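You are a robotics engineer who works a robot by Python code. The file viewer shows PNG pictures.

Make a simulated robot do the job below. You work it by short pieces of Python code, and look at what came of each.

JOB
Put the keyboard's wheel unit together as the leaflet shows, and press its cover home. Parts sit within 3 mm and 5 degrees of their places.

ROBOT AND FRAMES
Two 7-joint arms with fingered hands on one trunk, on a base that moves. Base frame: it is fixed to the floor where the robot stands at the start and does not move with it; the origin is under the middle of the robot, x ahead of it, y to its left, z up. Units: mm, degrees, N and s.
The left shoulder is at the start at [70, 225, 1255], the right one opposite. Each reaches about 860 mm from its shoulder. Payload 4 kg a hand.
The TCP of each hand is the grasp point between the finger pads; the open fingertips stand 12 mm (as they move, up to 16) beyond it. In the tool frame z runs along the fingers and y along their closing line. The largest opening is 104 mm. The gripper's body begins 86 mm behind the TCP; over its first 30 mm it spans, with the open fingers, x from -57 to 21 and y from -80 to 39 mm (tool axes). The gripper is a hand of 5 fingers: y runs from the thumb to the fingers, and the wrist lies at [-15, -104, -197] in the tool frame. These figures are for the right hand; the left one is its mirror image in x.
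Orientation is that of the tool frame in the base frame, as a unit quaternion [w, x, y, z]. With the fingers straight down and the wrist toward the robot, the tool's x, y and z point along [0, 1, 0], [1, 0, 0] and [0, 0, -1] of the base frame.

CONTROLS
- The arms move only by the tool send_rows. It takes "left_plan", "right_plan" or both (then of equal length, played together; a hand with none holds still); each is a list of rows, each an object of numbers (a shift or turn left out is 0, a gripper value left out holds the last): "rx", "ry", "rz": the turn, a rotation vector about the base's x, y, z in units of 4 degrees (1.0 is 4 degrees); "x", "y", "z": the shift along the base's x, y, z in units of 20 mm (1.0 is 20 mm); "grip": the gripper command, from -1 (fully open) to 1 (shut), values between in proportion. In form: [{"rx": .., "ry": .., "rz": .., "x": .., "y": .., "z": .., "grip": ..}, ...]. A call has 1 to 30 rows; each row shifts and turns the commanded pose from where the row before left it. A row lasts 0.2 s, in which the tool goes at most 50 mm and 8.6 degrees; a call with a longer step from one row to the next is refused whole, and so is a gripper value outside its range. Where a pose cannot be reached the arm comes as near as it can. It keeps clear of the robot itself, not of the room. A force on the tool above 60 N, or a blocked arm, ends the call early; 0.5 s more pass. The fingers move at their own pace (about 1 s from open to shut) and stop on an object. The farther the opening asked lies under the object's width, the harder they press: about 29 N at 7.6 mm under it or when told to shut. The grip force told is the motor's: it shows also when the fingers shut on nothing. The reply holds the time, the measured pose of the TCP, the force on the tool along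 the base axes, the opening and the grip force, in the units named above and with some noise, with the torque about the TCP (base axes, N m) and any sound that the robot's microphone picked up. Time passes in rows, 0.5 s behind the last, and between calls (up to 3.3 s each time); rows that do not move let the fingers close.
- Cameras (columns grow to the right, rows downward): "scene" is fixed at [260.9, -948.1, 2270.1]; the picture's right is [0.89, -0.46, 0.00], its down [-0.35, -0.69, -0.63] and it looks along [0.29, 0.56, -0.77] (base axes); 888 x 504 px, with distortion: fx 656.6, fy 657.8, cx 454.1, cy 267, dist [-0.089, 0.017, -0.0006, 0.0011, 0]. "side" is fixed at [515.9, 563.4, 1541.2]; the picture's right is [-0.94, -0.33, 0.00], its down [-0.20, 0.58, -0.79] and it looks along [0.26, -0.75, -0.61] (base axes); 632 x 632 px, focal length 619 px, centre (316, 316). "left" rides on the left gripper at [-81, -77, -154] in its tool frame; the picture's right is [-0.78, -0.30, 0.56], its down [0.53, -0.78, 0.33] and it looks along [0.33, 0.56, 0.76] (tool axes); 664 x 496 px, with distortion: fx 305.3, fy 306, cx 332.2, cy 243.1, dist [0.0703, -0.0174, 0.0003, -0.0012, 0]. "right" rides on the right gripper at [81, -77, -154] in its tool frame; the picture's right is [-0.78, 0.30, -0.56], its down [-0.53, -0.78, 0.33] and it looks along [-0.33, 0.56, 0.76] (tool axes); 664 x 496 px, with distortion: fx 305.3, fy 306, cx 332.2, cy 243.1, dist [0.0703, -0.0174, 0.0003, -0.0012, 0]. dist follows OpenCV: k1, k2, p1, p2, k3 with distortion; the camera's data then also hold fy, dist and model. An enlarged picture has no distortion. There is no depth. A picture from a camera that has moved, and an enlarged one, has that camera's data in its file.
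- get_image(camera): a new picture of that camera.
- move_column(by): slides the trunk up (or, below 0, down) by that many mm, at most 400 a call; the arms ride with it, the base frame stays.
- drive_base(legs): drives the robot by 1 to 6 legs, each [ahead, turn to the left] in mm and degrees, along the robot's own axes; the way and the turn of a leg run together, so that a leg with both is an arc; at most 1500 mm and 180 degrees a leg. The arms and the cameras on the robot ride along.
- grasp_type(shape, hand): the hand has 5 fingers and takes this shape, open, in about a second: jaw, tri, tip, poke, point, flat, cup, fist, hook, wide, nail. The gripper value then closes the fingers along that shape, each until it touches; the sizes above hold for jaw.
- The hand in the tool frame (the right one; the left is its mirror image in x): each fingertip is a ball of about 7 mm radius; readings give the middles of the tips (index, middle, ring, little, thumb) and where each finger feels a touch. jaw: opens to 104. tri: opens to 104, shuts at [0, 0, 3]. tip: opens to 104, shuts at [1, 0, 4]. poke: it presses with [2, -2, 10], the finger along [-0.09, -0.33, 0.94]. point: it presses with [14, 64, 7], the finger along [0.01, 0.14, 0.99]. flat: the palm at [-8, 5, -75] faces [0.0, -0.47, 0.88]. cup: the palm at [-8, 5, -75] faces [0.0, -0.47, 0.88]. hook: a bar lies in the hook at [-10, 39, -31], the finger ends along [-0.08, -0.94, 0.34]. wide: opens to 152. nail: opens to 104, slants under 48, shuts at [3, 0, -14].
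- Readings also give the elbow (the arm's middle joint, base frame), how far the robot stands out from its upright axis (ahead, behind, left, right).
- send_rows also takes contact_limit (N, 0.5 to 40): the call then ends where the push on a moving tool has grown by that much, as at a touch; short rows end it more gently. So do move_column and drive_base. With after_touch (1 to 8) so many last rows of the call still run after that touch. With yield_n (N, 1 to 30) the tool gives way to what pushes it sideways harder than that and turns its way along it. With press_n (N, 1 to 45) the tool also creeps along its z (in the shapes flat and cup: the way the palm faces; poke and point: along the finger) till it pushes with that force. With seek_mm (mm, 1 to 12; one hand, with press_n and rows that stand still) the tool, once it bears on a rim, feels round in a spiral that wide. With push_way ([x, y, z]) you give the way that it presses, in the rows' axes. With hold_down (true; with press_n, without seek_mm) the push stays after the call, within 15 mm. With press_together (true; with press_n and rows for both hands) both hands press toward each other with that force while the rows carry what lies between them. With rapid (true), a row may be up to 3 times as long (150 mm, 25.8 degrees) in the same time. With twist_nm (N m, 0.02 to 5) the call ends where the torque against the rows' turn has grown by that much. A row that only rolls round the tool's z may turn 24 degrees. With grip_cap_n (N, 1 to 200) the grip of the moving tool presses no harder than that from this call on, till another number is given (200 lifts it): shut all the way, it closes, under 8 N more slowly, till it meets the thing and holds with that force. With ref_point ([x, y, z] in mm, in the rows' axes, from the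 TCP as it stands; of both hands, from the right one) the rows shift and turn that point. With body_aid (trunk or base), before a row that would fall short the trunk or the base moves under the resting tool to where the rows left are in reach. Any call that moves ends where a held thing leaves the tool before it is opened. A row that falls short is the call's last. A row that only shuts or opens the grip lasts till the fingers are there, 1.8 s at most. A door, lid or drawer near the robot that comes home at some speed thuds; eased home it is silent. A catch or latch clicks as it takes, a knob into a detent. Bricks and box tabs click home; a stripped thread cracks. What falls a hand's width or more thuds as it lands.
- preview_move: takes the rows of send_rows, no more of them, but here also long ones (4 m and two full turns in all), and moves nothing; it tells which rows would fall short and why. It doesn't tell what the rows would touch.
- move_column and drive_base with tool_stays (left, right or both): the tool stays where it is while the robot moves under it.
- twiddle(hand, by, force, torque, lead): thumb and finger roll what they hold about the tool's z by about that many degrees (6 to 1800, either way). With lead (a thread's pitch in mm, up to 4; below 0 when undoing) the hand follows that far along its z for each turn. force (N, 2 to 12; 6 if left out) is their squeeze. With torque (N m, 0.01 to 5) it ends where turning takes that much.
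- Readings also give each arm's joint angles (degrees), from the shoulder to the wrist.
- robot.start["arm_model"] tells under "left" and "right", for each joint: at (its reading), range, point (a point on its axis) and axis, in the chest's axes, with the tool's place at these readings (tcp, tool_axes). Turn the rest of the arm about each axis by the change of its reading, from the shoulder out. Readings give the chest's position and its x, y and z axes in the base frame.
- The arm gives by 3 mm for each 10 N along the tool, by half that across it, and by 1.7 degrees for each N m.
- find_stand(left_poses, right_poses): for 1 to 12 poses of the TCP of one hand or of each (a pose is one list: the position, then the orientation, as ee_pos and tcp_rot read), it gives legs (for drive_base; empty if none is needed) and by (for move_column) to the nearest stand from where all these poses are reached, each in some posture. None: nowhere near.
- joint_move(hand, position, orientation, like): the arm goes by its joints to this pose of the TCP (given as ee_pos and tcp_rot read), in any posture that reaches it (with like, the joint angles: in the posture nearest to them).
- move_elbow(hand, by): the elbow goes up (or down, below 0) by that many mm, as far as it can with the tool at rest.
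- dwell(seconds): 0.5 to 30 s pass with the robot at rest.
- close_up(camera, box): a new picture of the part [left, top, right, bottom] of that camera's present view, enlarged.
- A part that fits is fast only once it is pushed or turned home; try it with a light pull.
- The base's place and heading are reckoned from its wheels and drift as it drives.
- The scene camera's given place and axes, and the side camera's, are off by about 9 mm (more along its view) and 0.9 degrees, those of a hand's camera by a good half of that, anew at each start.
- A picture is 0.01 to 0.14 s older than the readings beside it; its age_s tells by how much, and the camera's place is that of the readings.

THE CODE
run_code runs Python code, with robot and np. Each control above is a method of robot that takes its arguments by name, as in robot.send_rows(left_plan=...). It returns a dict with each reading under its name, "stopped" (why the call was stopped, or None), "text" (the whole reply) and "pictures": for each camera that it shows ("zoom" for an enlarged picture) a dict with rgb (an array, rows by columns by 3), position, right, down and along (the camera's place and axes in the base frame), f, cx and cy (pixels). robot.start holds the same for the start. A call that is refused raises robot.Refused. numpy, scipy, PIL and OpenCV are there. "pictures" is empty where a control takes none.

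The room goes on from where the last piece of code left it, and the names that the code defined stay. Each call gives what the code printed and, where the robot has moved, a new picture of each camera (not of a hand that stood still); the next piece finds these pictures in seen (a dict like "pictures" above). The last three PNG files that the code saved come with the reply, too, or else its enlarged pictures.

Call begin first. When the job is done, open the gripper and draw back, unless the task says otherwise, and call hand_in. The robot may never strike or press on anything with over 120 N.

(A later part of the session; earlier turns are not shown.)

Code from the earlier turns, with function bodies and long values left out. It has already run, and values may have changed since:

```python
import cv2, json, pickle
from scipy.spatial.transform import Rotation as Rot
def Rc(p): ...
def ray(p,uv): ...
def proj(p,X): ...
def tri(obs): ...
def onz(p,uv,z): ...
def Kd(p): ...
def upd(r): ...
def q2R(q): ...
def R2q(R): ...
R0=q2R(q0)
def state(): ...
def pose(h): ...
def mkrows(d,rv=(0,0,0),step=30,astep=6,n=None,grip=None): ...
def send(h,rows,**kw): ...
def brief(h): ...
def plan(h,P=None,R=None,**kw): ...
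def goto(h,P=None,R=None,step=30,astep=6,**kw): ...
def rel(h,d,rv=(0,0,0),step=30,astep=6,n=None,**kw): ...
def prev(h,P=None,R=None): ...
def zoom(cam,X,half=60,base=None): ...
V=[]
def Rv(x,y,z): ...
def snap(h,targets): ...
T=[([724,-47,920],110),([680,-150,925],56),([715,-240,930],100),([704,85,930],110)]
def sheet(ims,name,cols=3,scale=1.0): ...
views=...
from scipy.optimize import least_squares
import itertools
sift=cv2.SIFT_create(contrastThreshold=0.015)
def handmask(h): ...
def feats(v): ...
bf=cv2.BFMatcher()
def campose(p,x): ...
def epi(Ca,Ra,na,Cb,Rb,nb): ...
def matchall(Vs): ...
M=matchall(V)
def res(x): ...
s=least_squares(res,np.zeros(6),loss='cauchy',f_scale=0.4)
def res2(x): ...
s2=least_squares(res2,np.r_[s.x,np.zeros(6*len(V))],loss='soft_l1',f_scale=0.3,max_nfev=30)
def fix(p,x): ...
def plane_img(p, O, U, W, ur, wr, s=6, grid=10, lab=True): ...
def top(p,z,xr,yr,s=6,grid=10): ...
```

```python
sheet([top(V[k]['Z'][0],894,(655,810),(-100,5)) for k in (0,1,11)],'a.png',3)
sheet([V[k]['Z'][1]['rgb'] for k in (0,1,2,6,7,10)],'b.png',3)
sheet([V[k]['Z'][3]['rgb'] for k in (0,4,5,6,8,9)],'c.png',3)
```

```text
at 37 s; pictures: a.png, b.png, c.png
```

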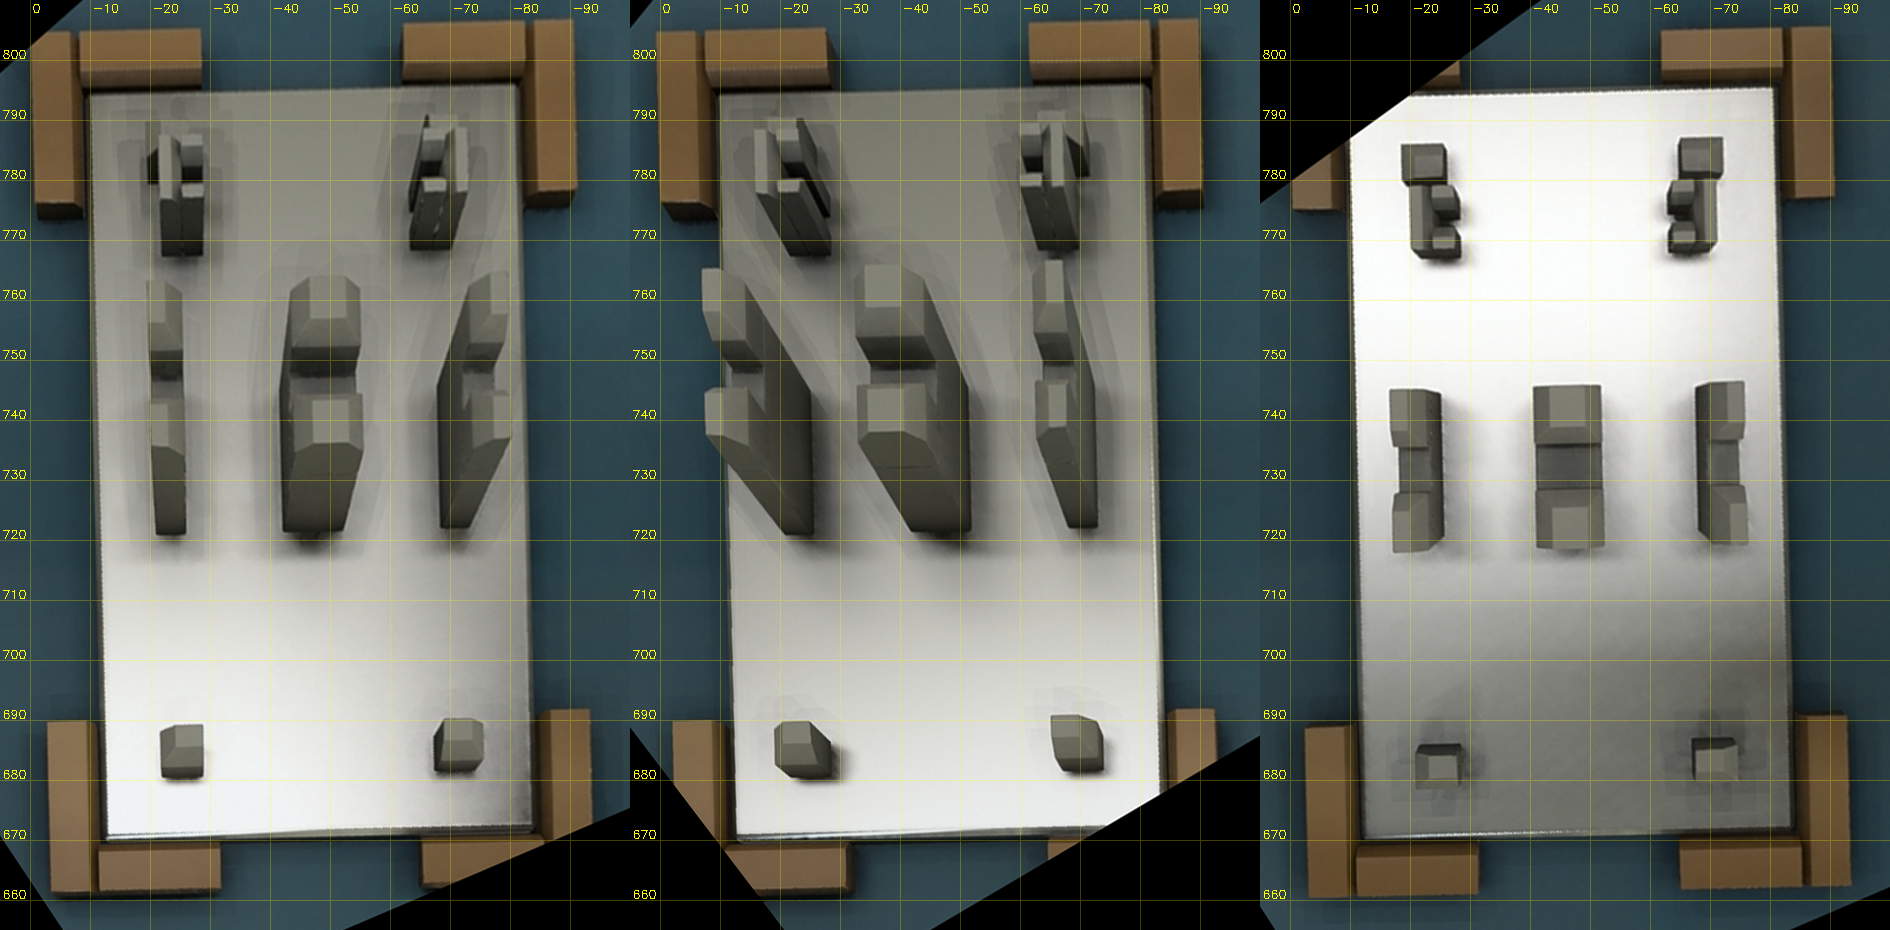

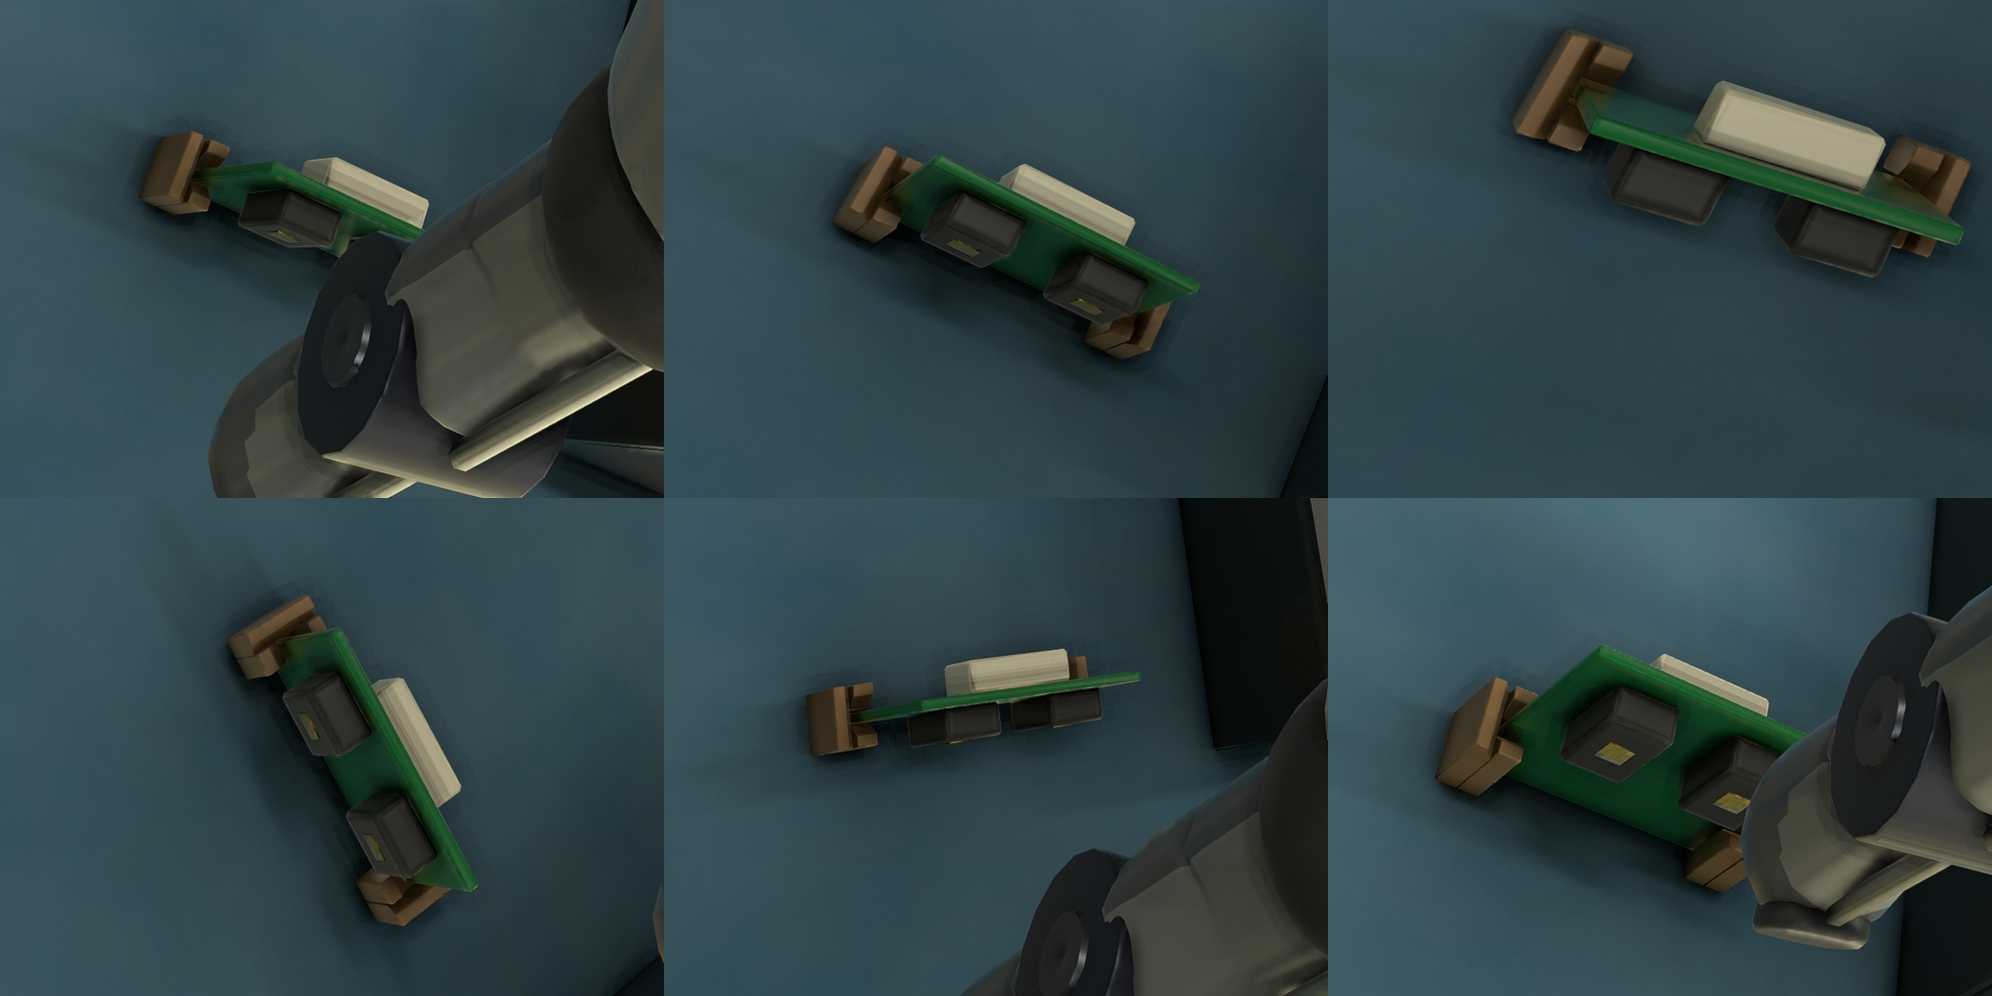

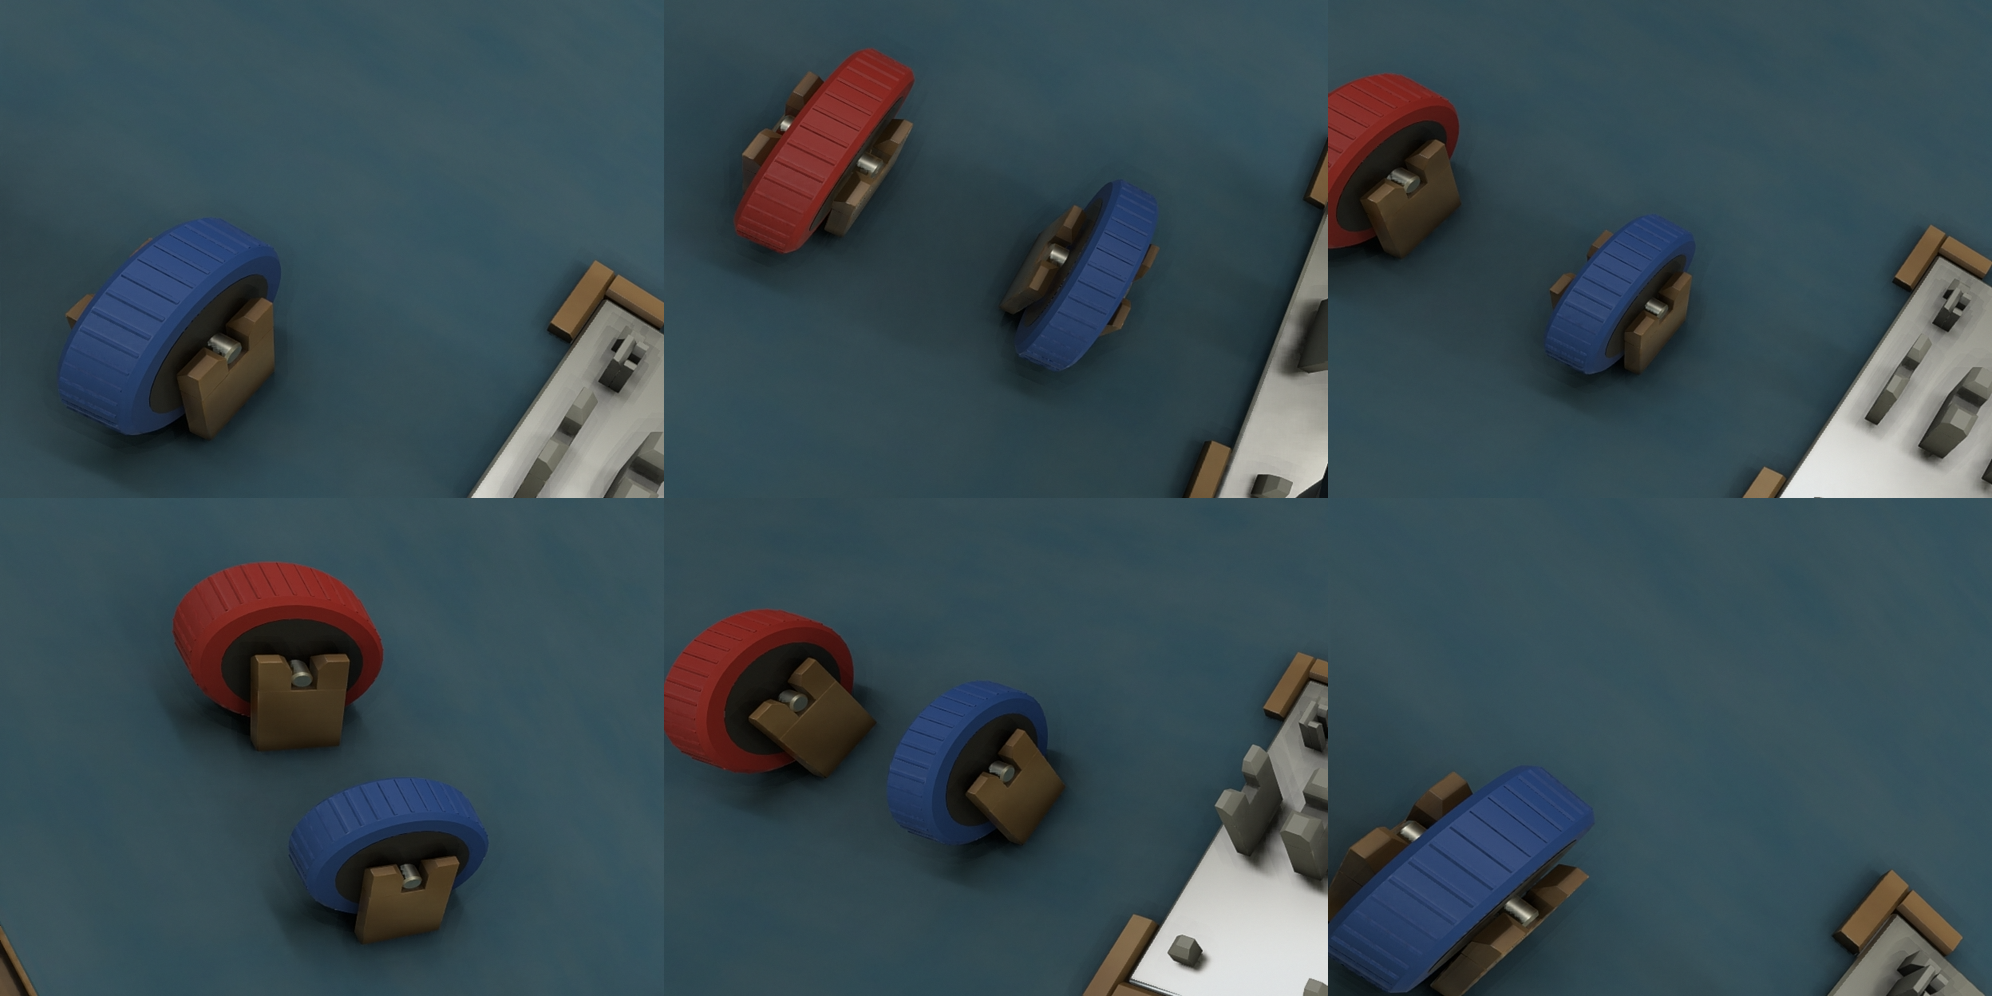

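```python
Z=lambda k,j:V[k]['Z'][j]
bl=tri([(Z(0,1),(275,165)),(Z(1,1),(937-664,158)),(Z(2,1),(1597-1328,125)),(Z(6,1),(337,632-498)),(Z(7,1),(922-664,704-498)),(Z(10,1),(1603-1328,649-498))])
br=tri([(Z(1,1),(1196-664,288)),(Z(2,1),(1960-1328,237)),(Z(6,1),(474,887-498)),(Z(7,1),(1139-664,676-498))])
print(bl,br)
print('blue axle right end',tri([(Z(0,3),(234,355)),(Z(5,3),(1662-1328,312)),(Z(6,3),(412,882-498)),(Z(8,3),(1007-664,774-498)),(Z(9,3),(1533-1328,919-498))]))
print('red axle right end',tri([(Z(4,3),(877-664,168)),(Z(5,3),(1412-1328,185)),(Z(6,3),(302,678-498)),(Z(8,3),(799-664,703-498))]))
sheet([V[k]['Z'][2]['rgb'] for k in (1,2,3,4,6,8)],'b.png',3)
sheet([V[k]['Z'][0]['rgb'] for k in (6,7,8,9,10,11)],'c.png',3)
```

```text
(array([ 684.75, -138.88,  926.61]), [0.3, 0.3, 0.3, 0.8, 0.5, 0.1]) (array([ 685.56, -178.45,  926.8 ]), [0.4, 0.3, 0.9, 0.4])
blue axle right end (array([711.24,  46.25, 921.37]), [0.7, 0.2, 0.4, 0.6, 0.9])
red axle right end (array([709.73, 116.82, 920.79]), [0.4, 0.3, 0.5, 0.5])
at 37 s; pictures: b.png, c.png
```

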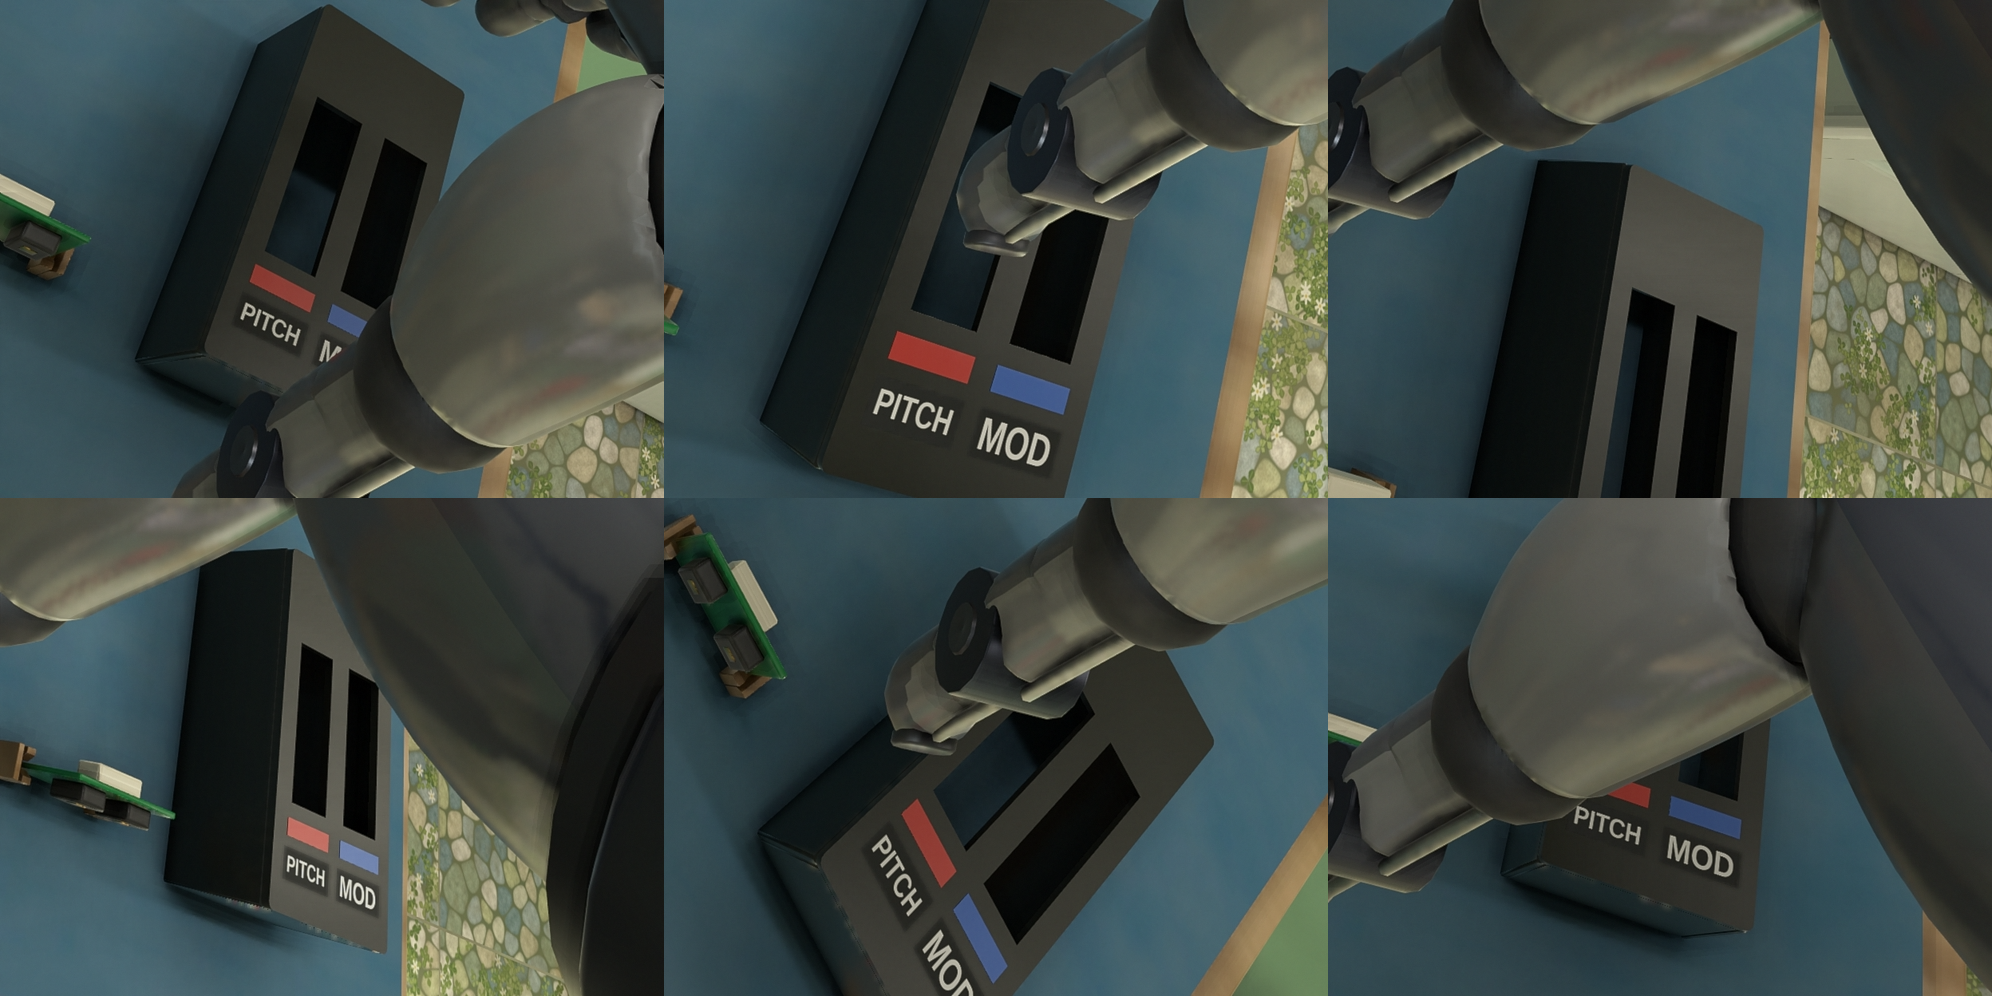

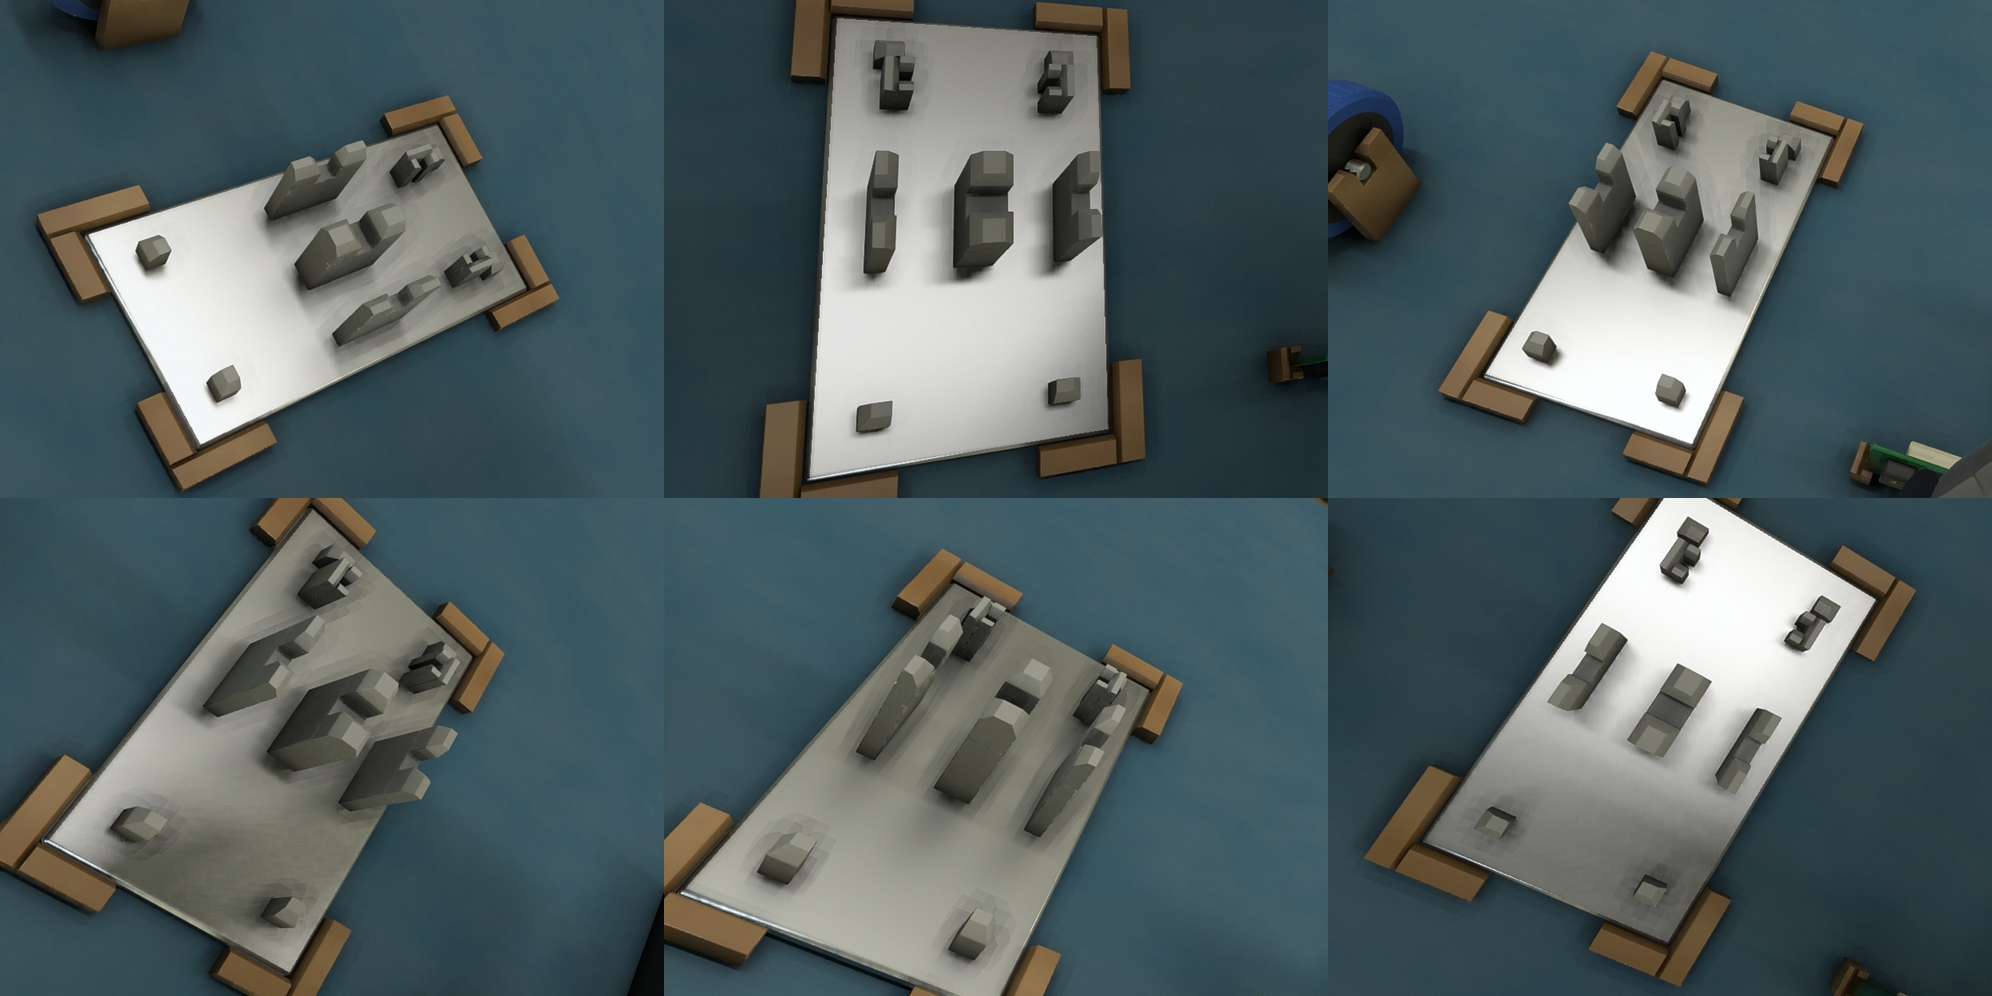

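```python
print('red label',[tri([(Z(1,2),a),(Z(2,2),b),(Z(4,2),c),(Z(6,2),d)]) for a,b,c,d in [((256,264),(897-664,331),(289,817-498),(917-664,799-498)),((315,295),(975-664,357),(329,833-498),(957-664,874-498))]])
def elevy(p,y,xr,zr,s=8,grid=5): return plane_img(p,[0,y,0],[1,0,0],[0,0,1],xr,(zr[1],zr[0]),s,grid)
def elevx(p,x,yr,zr,s=8,grid=5): return plane_img(p,[x,0,0],[0,1,0],[0,0,1],(yr[1],yr[0]),(zr[1],zr[0]),s,grid)
sheet([elevy(Z(6,3),52,(675,745),(885,955)),elevy(Z(8,3),52,(675,745),(885,955)),elevy(Z(6,3),122.5,(675,745),(885,955)),
 elevx(Z(10,1),684,(-190,-120),(880,950)),elevx(Z(6,1),684,(-190,-120),(880,950)),elevx(Z(1,1),684,(-190,-120),(880,950))],'a.png',3)
sheet([top(Z(4,3),921,(675,745),(30,150),8,5),top(Z(9,3),921,(675,745),(30,150),8,5),top(Z(2,1),924,(660,710),(-190,-125),10,5),top(Z(7,1),924,(660,710),(-190,-125),10,5)],'b.png',2)
sheet([elevy(Z(6,0),-25.5,(710,795),(885,940),8),elevy(Z(4,0),-20,(710,795),(885,940),8),elevy(Z(8,0),-25.5,(710,795),(885,940),8),elevy(Z(9,0),-20,(710,795),(885,940),8)],'c.png',2)
```

```text
red label [(array([ 698.08, -220.36,  935.27]), [0.5, 0.4, 0.0, 0.6]), (array([ 698.75, -240.77,  934.86]), [0.5, 0.7, 0.5, 0.7])]
at 37 s; pictures: a.png, b.png, c.png
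```

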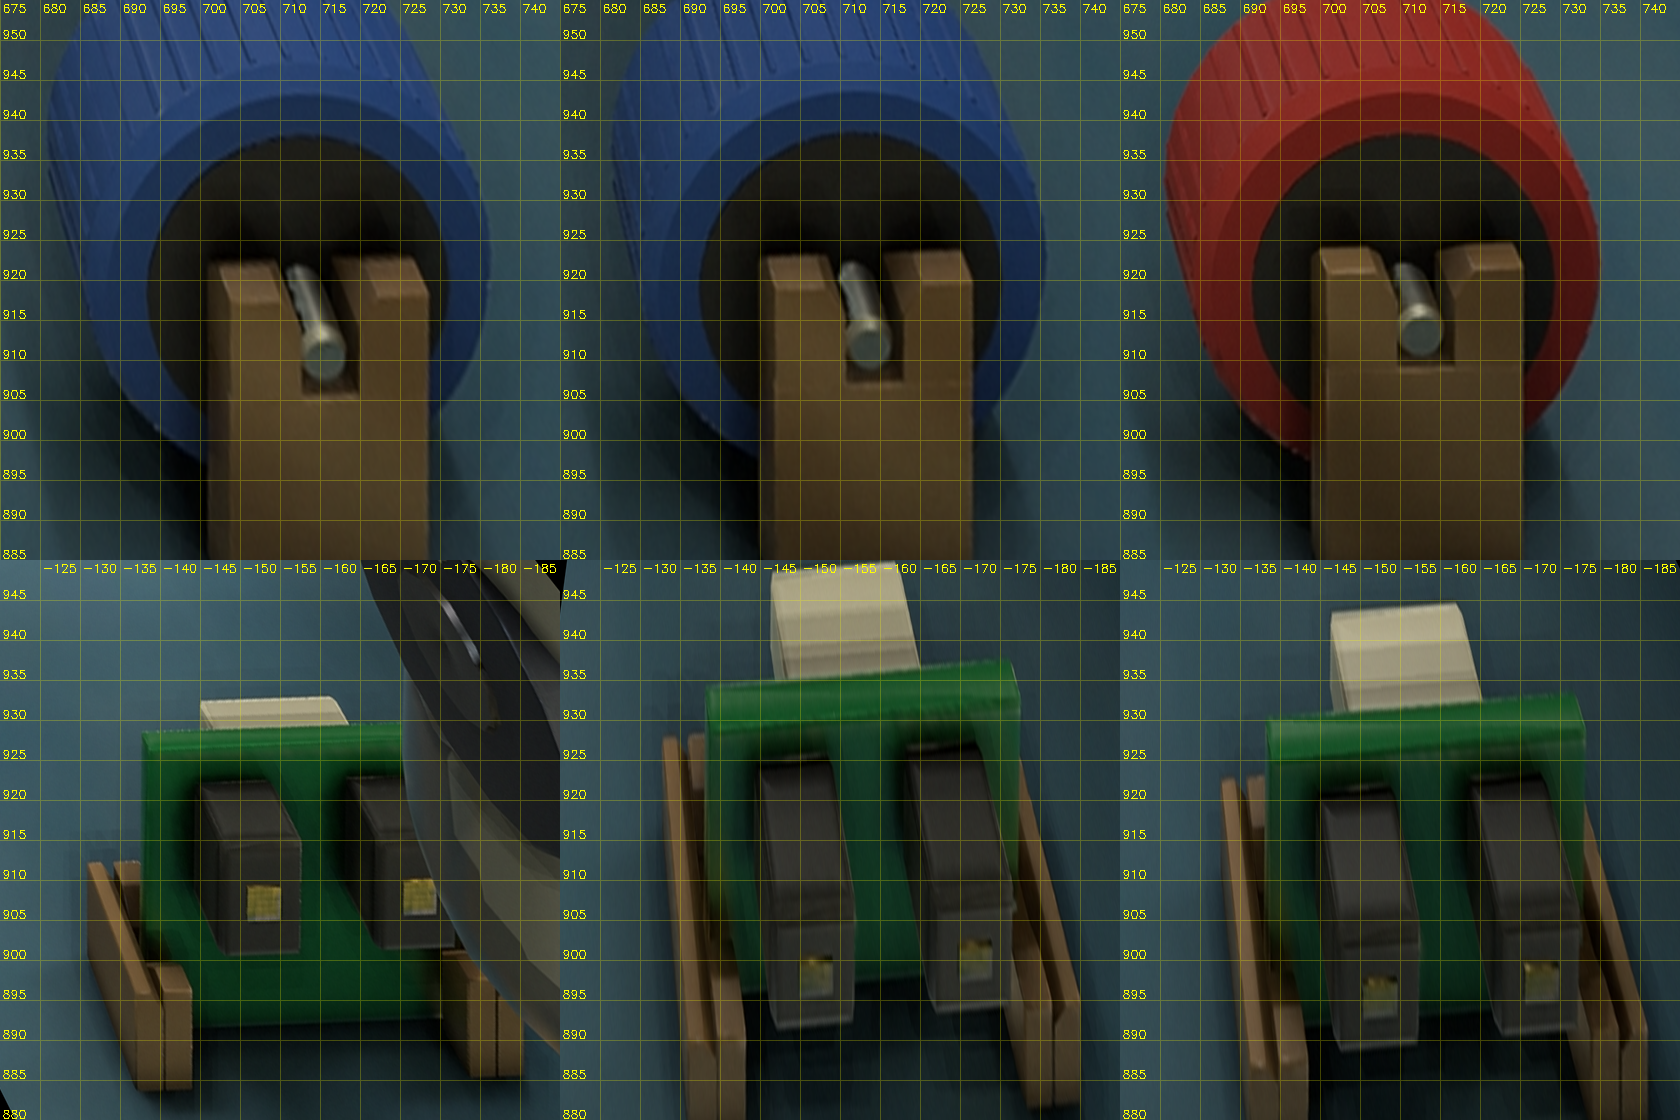

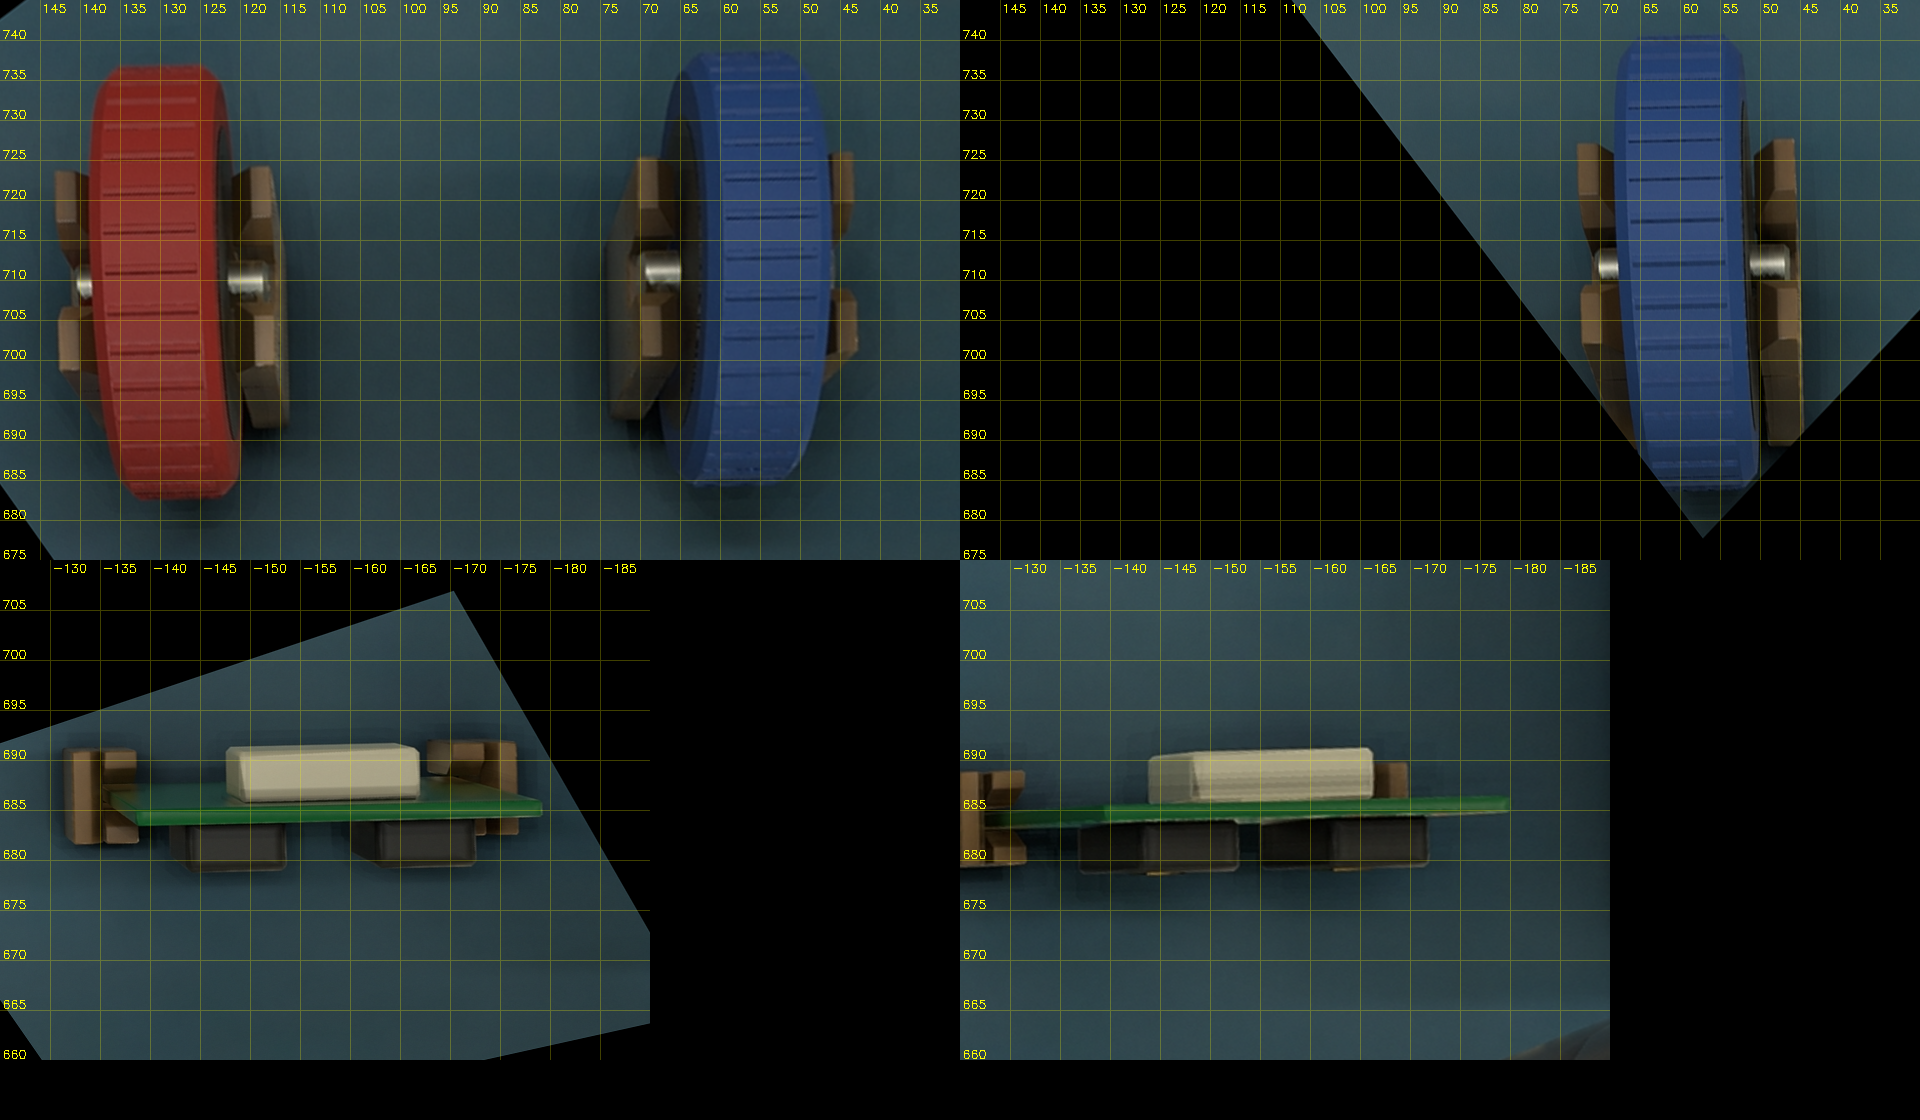

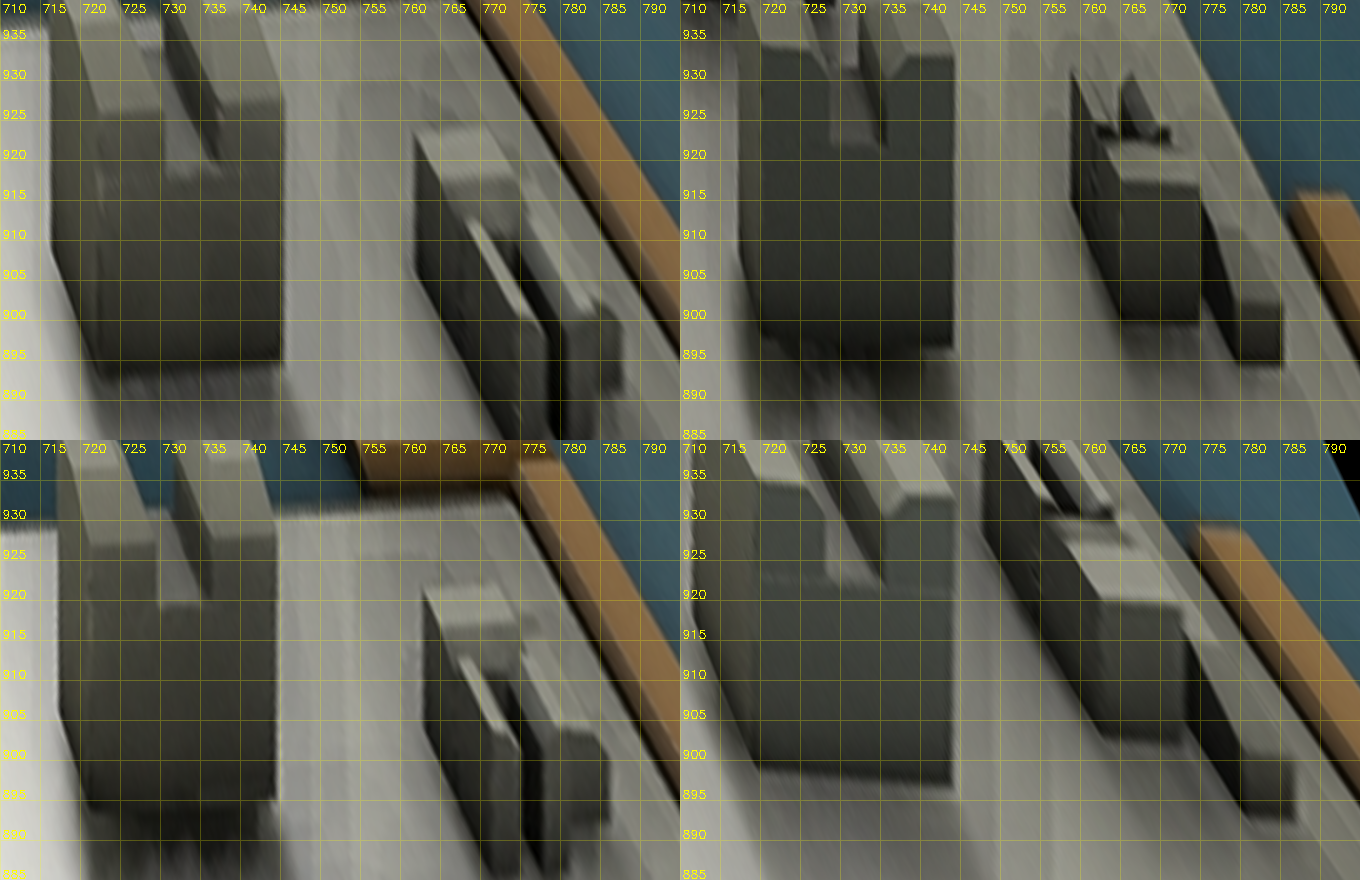

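```python
r=upd(robot.grasp_type(shape='tip',hand='right')); print(r['right_fingertips'],r['right_width'])
def grip(h,g,n=1,**kw):
    return send(h,[dict(grip=float(g))]+[{} if False else dict(x=0.0)]*n,**kw)
for g in (-0.5,-0.2,0,0.3,0.5,0.75):
    r=grip('right',g); print(g,r['right_width'],r['right_fingertips'])
zs=robot.close_up(camera='side',box=[290,150,450,310])
zr=robot.close_up(camera='right',box=[230,180,450,400])
print(r['text'])
```

```text
[[0.1, 58.2, 1.7], [-8.9, -2.7, -42.3], [-24.8, -6.8, -52.4], [-36.2, -8.8, -55.0], [0.0, -58.6, 1.9]] 97.6
-0.5 74.5 [[0.3, 44.7, 3.6], [-8.7, -4.1, -46.7], [-24.4, -7.5, -55.3], [-37.0, -8.0, -62.2], [0.0, -45.6, 3.0]]
-0.2 60.7 [[0.5, 38.3, 3.5], [-8.7, -4.1, -46.7], [-24.4, -7.5, -55.3], [-36.2, -7.9, -61.7], [1.0, -39.9, 2.6]]
0 49.4 [[1.2, 31.2, 2.8], [-8.7, -4.1, -46.7], [-24.4, -7.5, -55.3], [-36.6, -8.1, -61.6], [0.6, -33.5, 3.1]]
0.3 33.9 [[-0.7, 23.8, 3.9], [-8.7, -4.1, -46.7], [-24.4, -7.5, -55.3], [-36.6, -7.9, -60.9], [0.2, -26.0, 2.8]]
0.5 23.3 [[0.1, 18.6, 3.2], [-8.7, -4.1, -46.7], [-24.4, -7.5, -55.3], [-36.0, -8.4, -62.3], [-0.6, -21.2, 3.3]]
0.75 12.0 [[1.2, 13.1, 4.1], [-8.7, -4.1, -46.7], [-24.4, -7.5, -55.3], [-36.3, -8.6, -61.9], [0.2, -14.0, 3.3]]
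time_s: 44.4
left_ee_pos: [688.4, 451.9, 1081.6]
left_tcp_rot: [0.0, 0.707, 0.707, 0.0]
left_force: [-1.1, 0.3, -0.1]
left_mean force: [0.05, -0.4, 0.2]
left_wrist_torque: [0.0, -0.02, 0.0]
left_width: 103.8
left_grip_force: 0.0
left_shape: jaw
left_fingertips: [[-6.4, 58.6, 2.4], [12.1, 59.0, 3.9], [28.9, 60.0, -0.4], [43.4, 56.6, -19.3], [0.4, -58.9, 1.6]]
left_joint angles: [88.2, 85.7, -83.9, 105.3, 77.5, -59.6, 22.9]
left_elbow: [286.0, 553.9, 1254.8]
right_ee_pos: [699.6, -131.7, 1059.2]
right_tcp_rot: [-0.001, 0.707, 0.707, 0.0]
right_force: [0.3, -0.1, 0.5]
right_mean force: [0.0, -0.02, -0.09]
right_wrist_torque: [0.01, -0.02, 0.0]
right_width: 12.0
right_grip_force: 0.0
right_shape: tip
right_fingertips: [[1.2, 13.1, 4.1], [-8.7, -4.1, -46.7], [-24.4, -7.5, -55.3], [-36.3, -8.6, -61.9], [0.2, -14.0, 3.3]]
right_joint angles: [117.1, 38.2, -121.6, 118.7, -117.7, 62.1, -90.2]
right_elbow: [486.6, -419.0, 1367.2]
right joints allow a turn about the tool's z of: [300.0, -50.0]
trunk travel left (down, up): [-750.0, 190.0]
robot x, y, heading: [170.3, 0.4, -0.1]
stands out: [593.0, 270.0, 614.0, 492.0]
chest position: [172.7, -0.9, 1254.4]
chest axes: [[1.0, -0.0003, -0.0001], [0.0003, 1.0, -0.0001], [0.0001, 0.0001, 1.0]]
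at 44 s; pictures: scene, right, side, 135_zoom.png, 136_zoom.png
```

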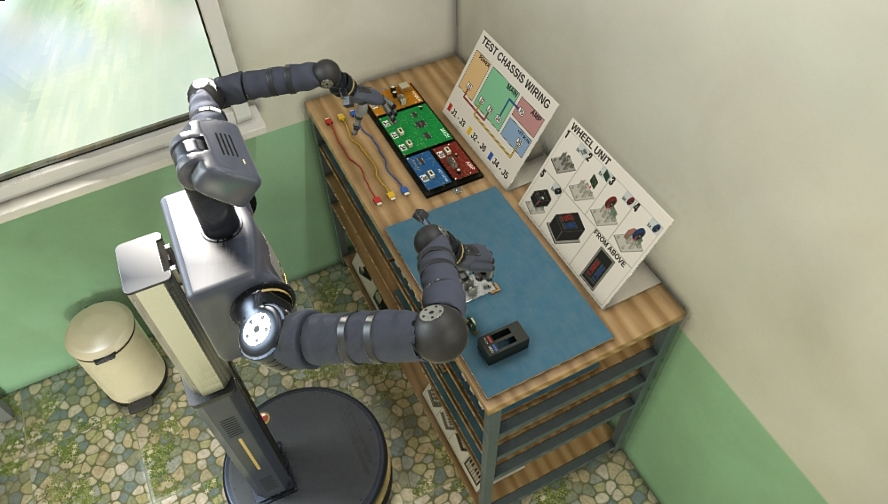

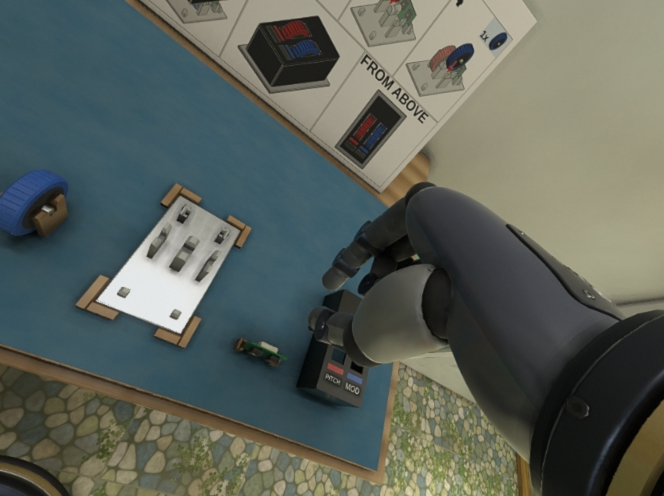

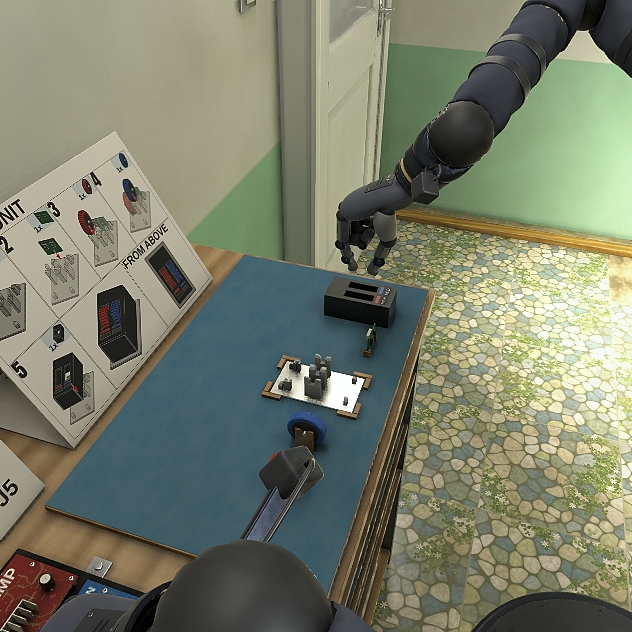

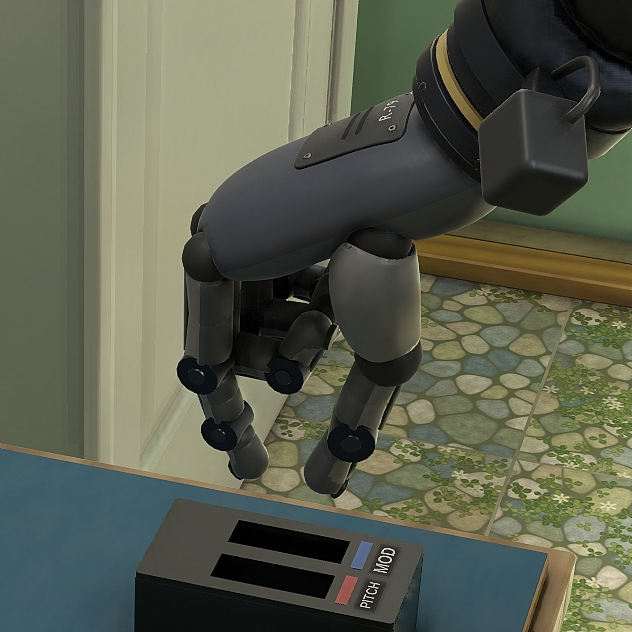

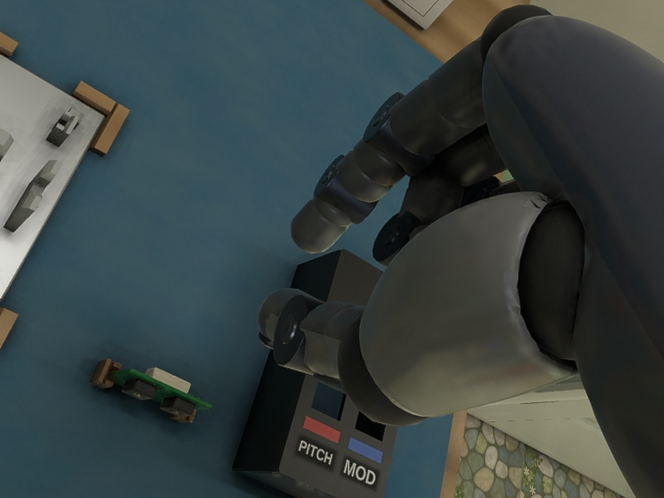

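```python
r=upd(robot.grasp_type(shape='fist',hand='left')); print(r['left_fingertips'])
RL=Rv(0,-48,0)
prev('left',[600,250,1080],Rv(0,-25,0))
r=goto('left',[600,250,1080],Rv(0,-25,0)); brief('left')
prev('left',[605,70,1000],RL)
print(r['left_joint angles'],r['left_elbow'])
```

```text
[[-6.5, -3.8, -53.6], [9.2, -7.3, -55.1], [25.6, -9.1, -59.3], [38.1, -10.1, -61.2], [-31.3, 31.2, -20.0]]
left hand would fall short: row 4, 5 (row 4: joint 4 at its end (1 is at the shoulder); short by 10.0 mm and 1.0 degrees; the last pose is in reach with the trunk moved by 150.0 mm; with body_aid the robot looks for a place from which the rows are in reach)
left fingertips at the last pose, as now bent (base frame): [[575.0, 243.0, 1125.0], [570.0, 259.0, 1126.0], [567.0, 275.0, 1129.0], [566.0, 288.0, 1131.0], [620.0, 219.0, 1111.0]]
left pos [ 623.1  298.6 1079.7] rot-R0 [  0.08 -19.12   0.08] F [-0.6, -0.6, -0.4] T [0.01, 0.02, 0.02] w 96.1 gf 0.1
left hand would fall short: row 1, 2, 3, 4, 5, 6 (row 1: joint 4 at its end (1 is at the shoulder); short by 38.0 mm and 5.0 degrees; another posture of the arm reaches the last pose; with body_aid the robot looks for a place from which the rows are in reach)
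left fingertips at the last pose, as now bent (base frame): [[559.0, 64.0, 1035.0], [559.0, 79.0, 1032.0], [552.0, 95.0, 1034.0], [549.0, 107.0, 1037.0], [603.0, 50.0, 1025.0]]
[80.1, 89.5, -86.1, 144.0, 32.8, -59.3, 71.7] [263.1, 554.9, 1252.5]
at 48 s; pictures: scene, left, side
```

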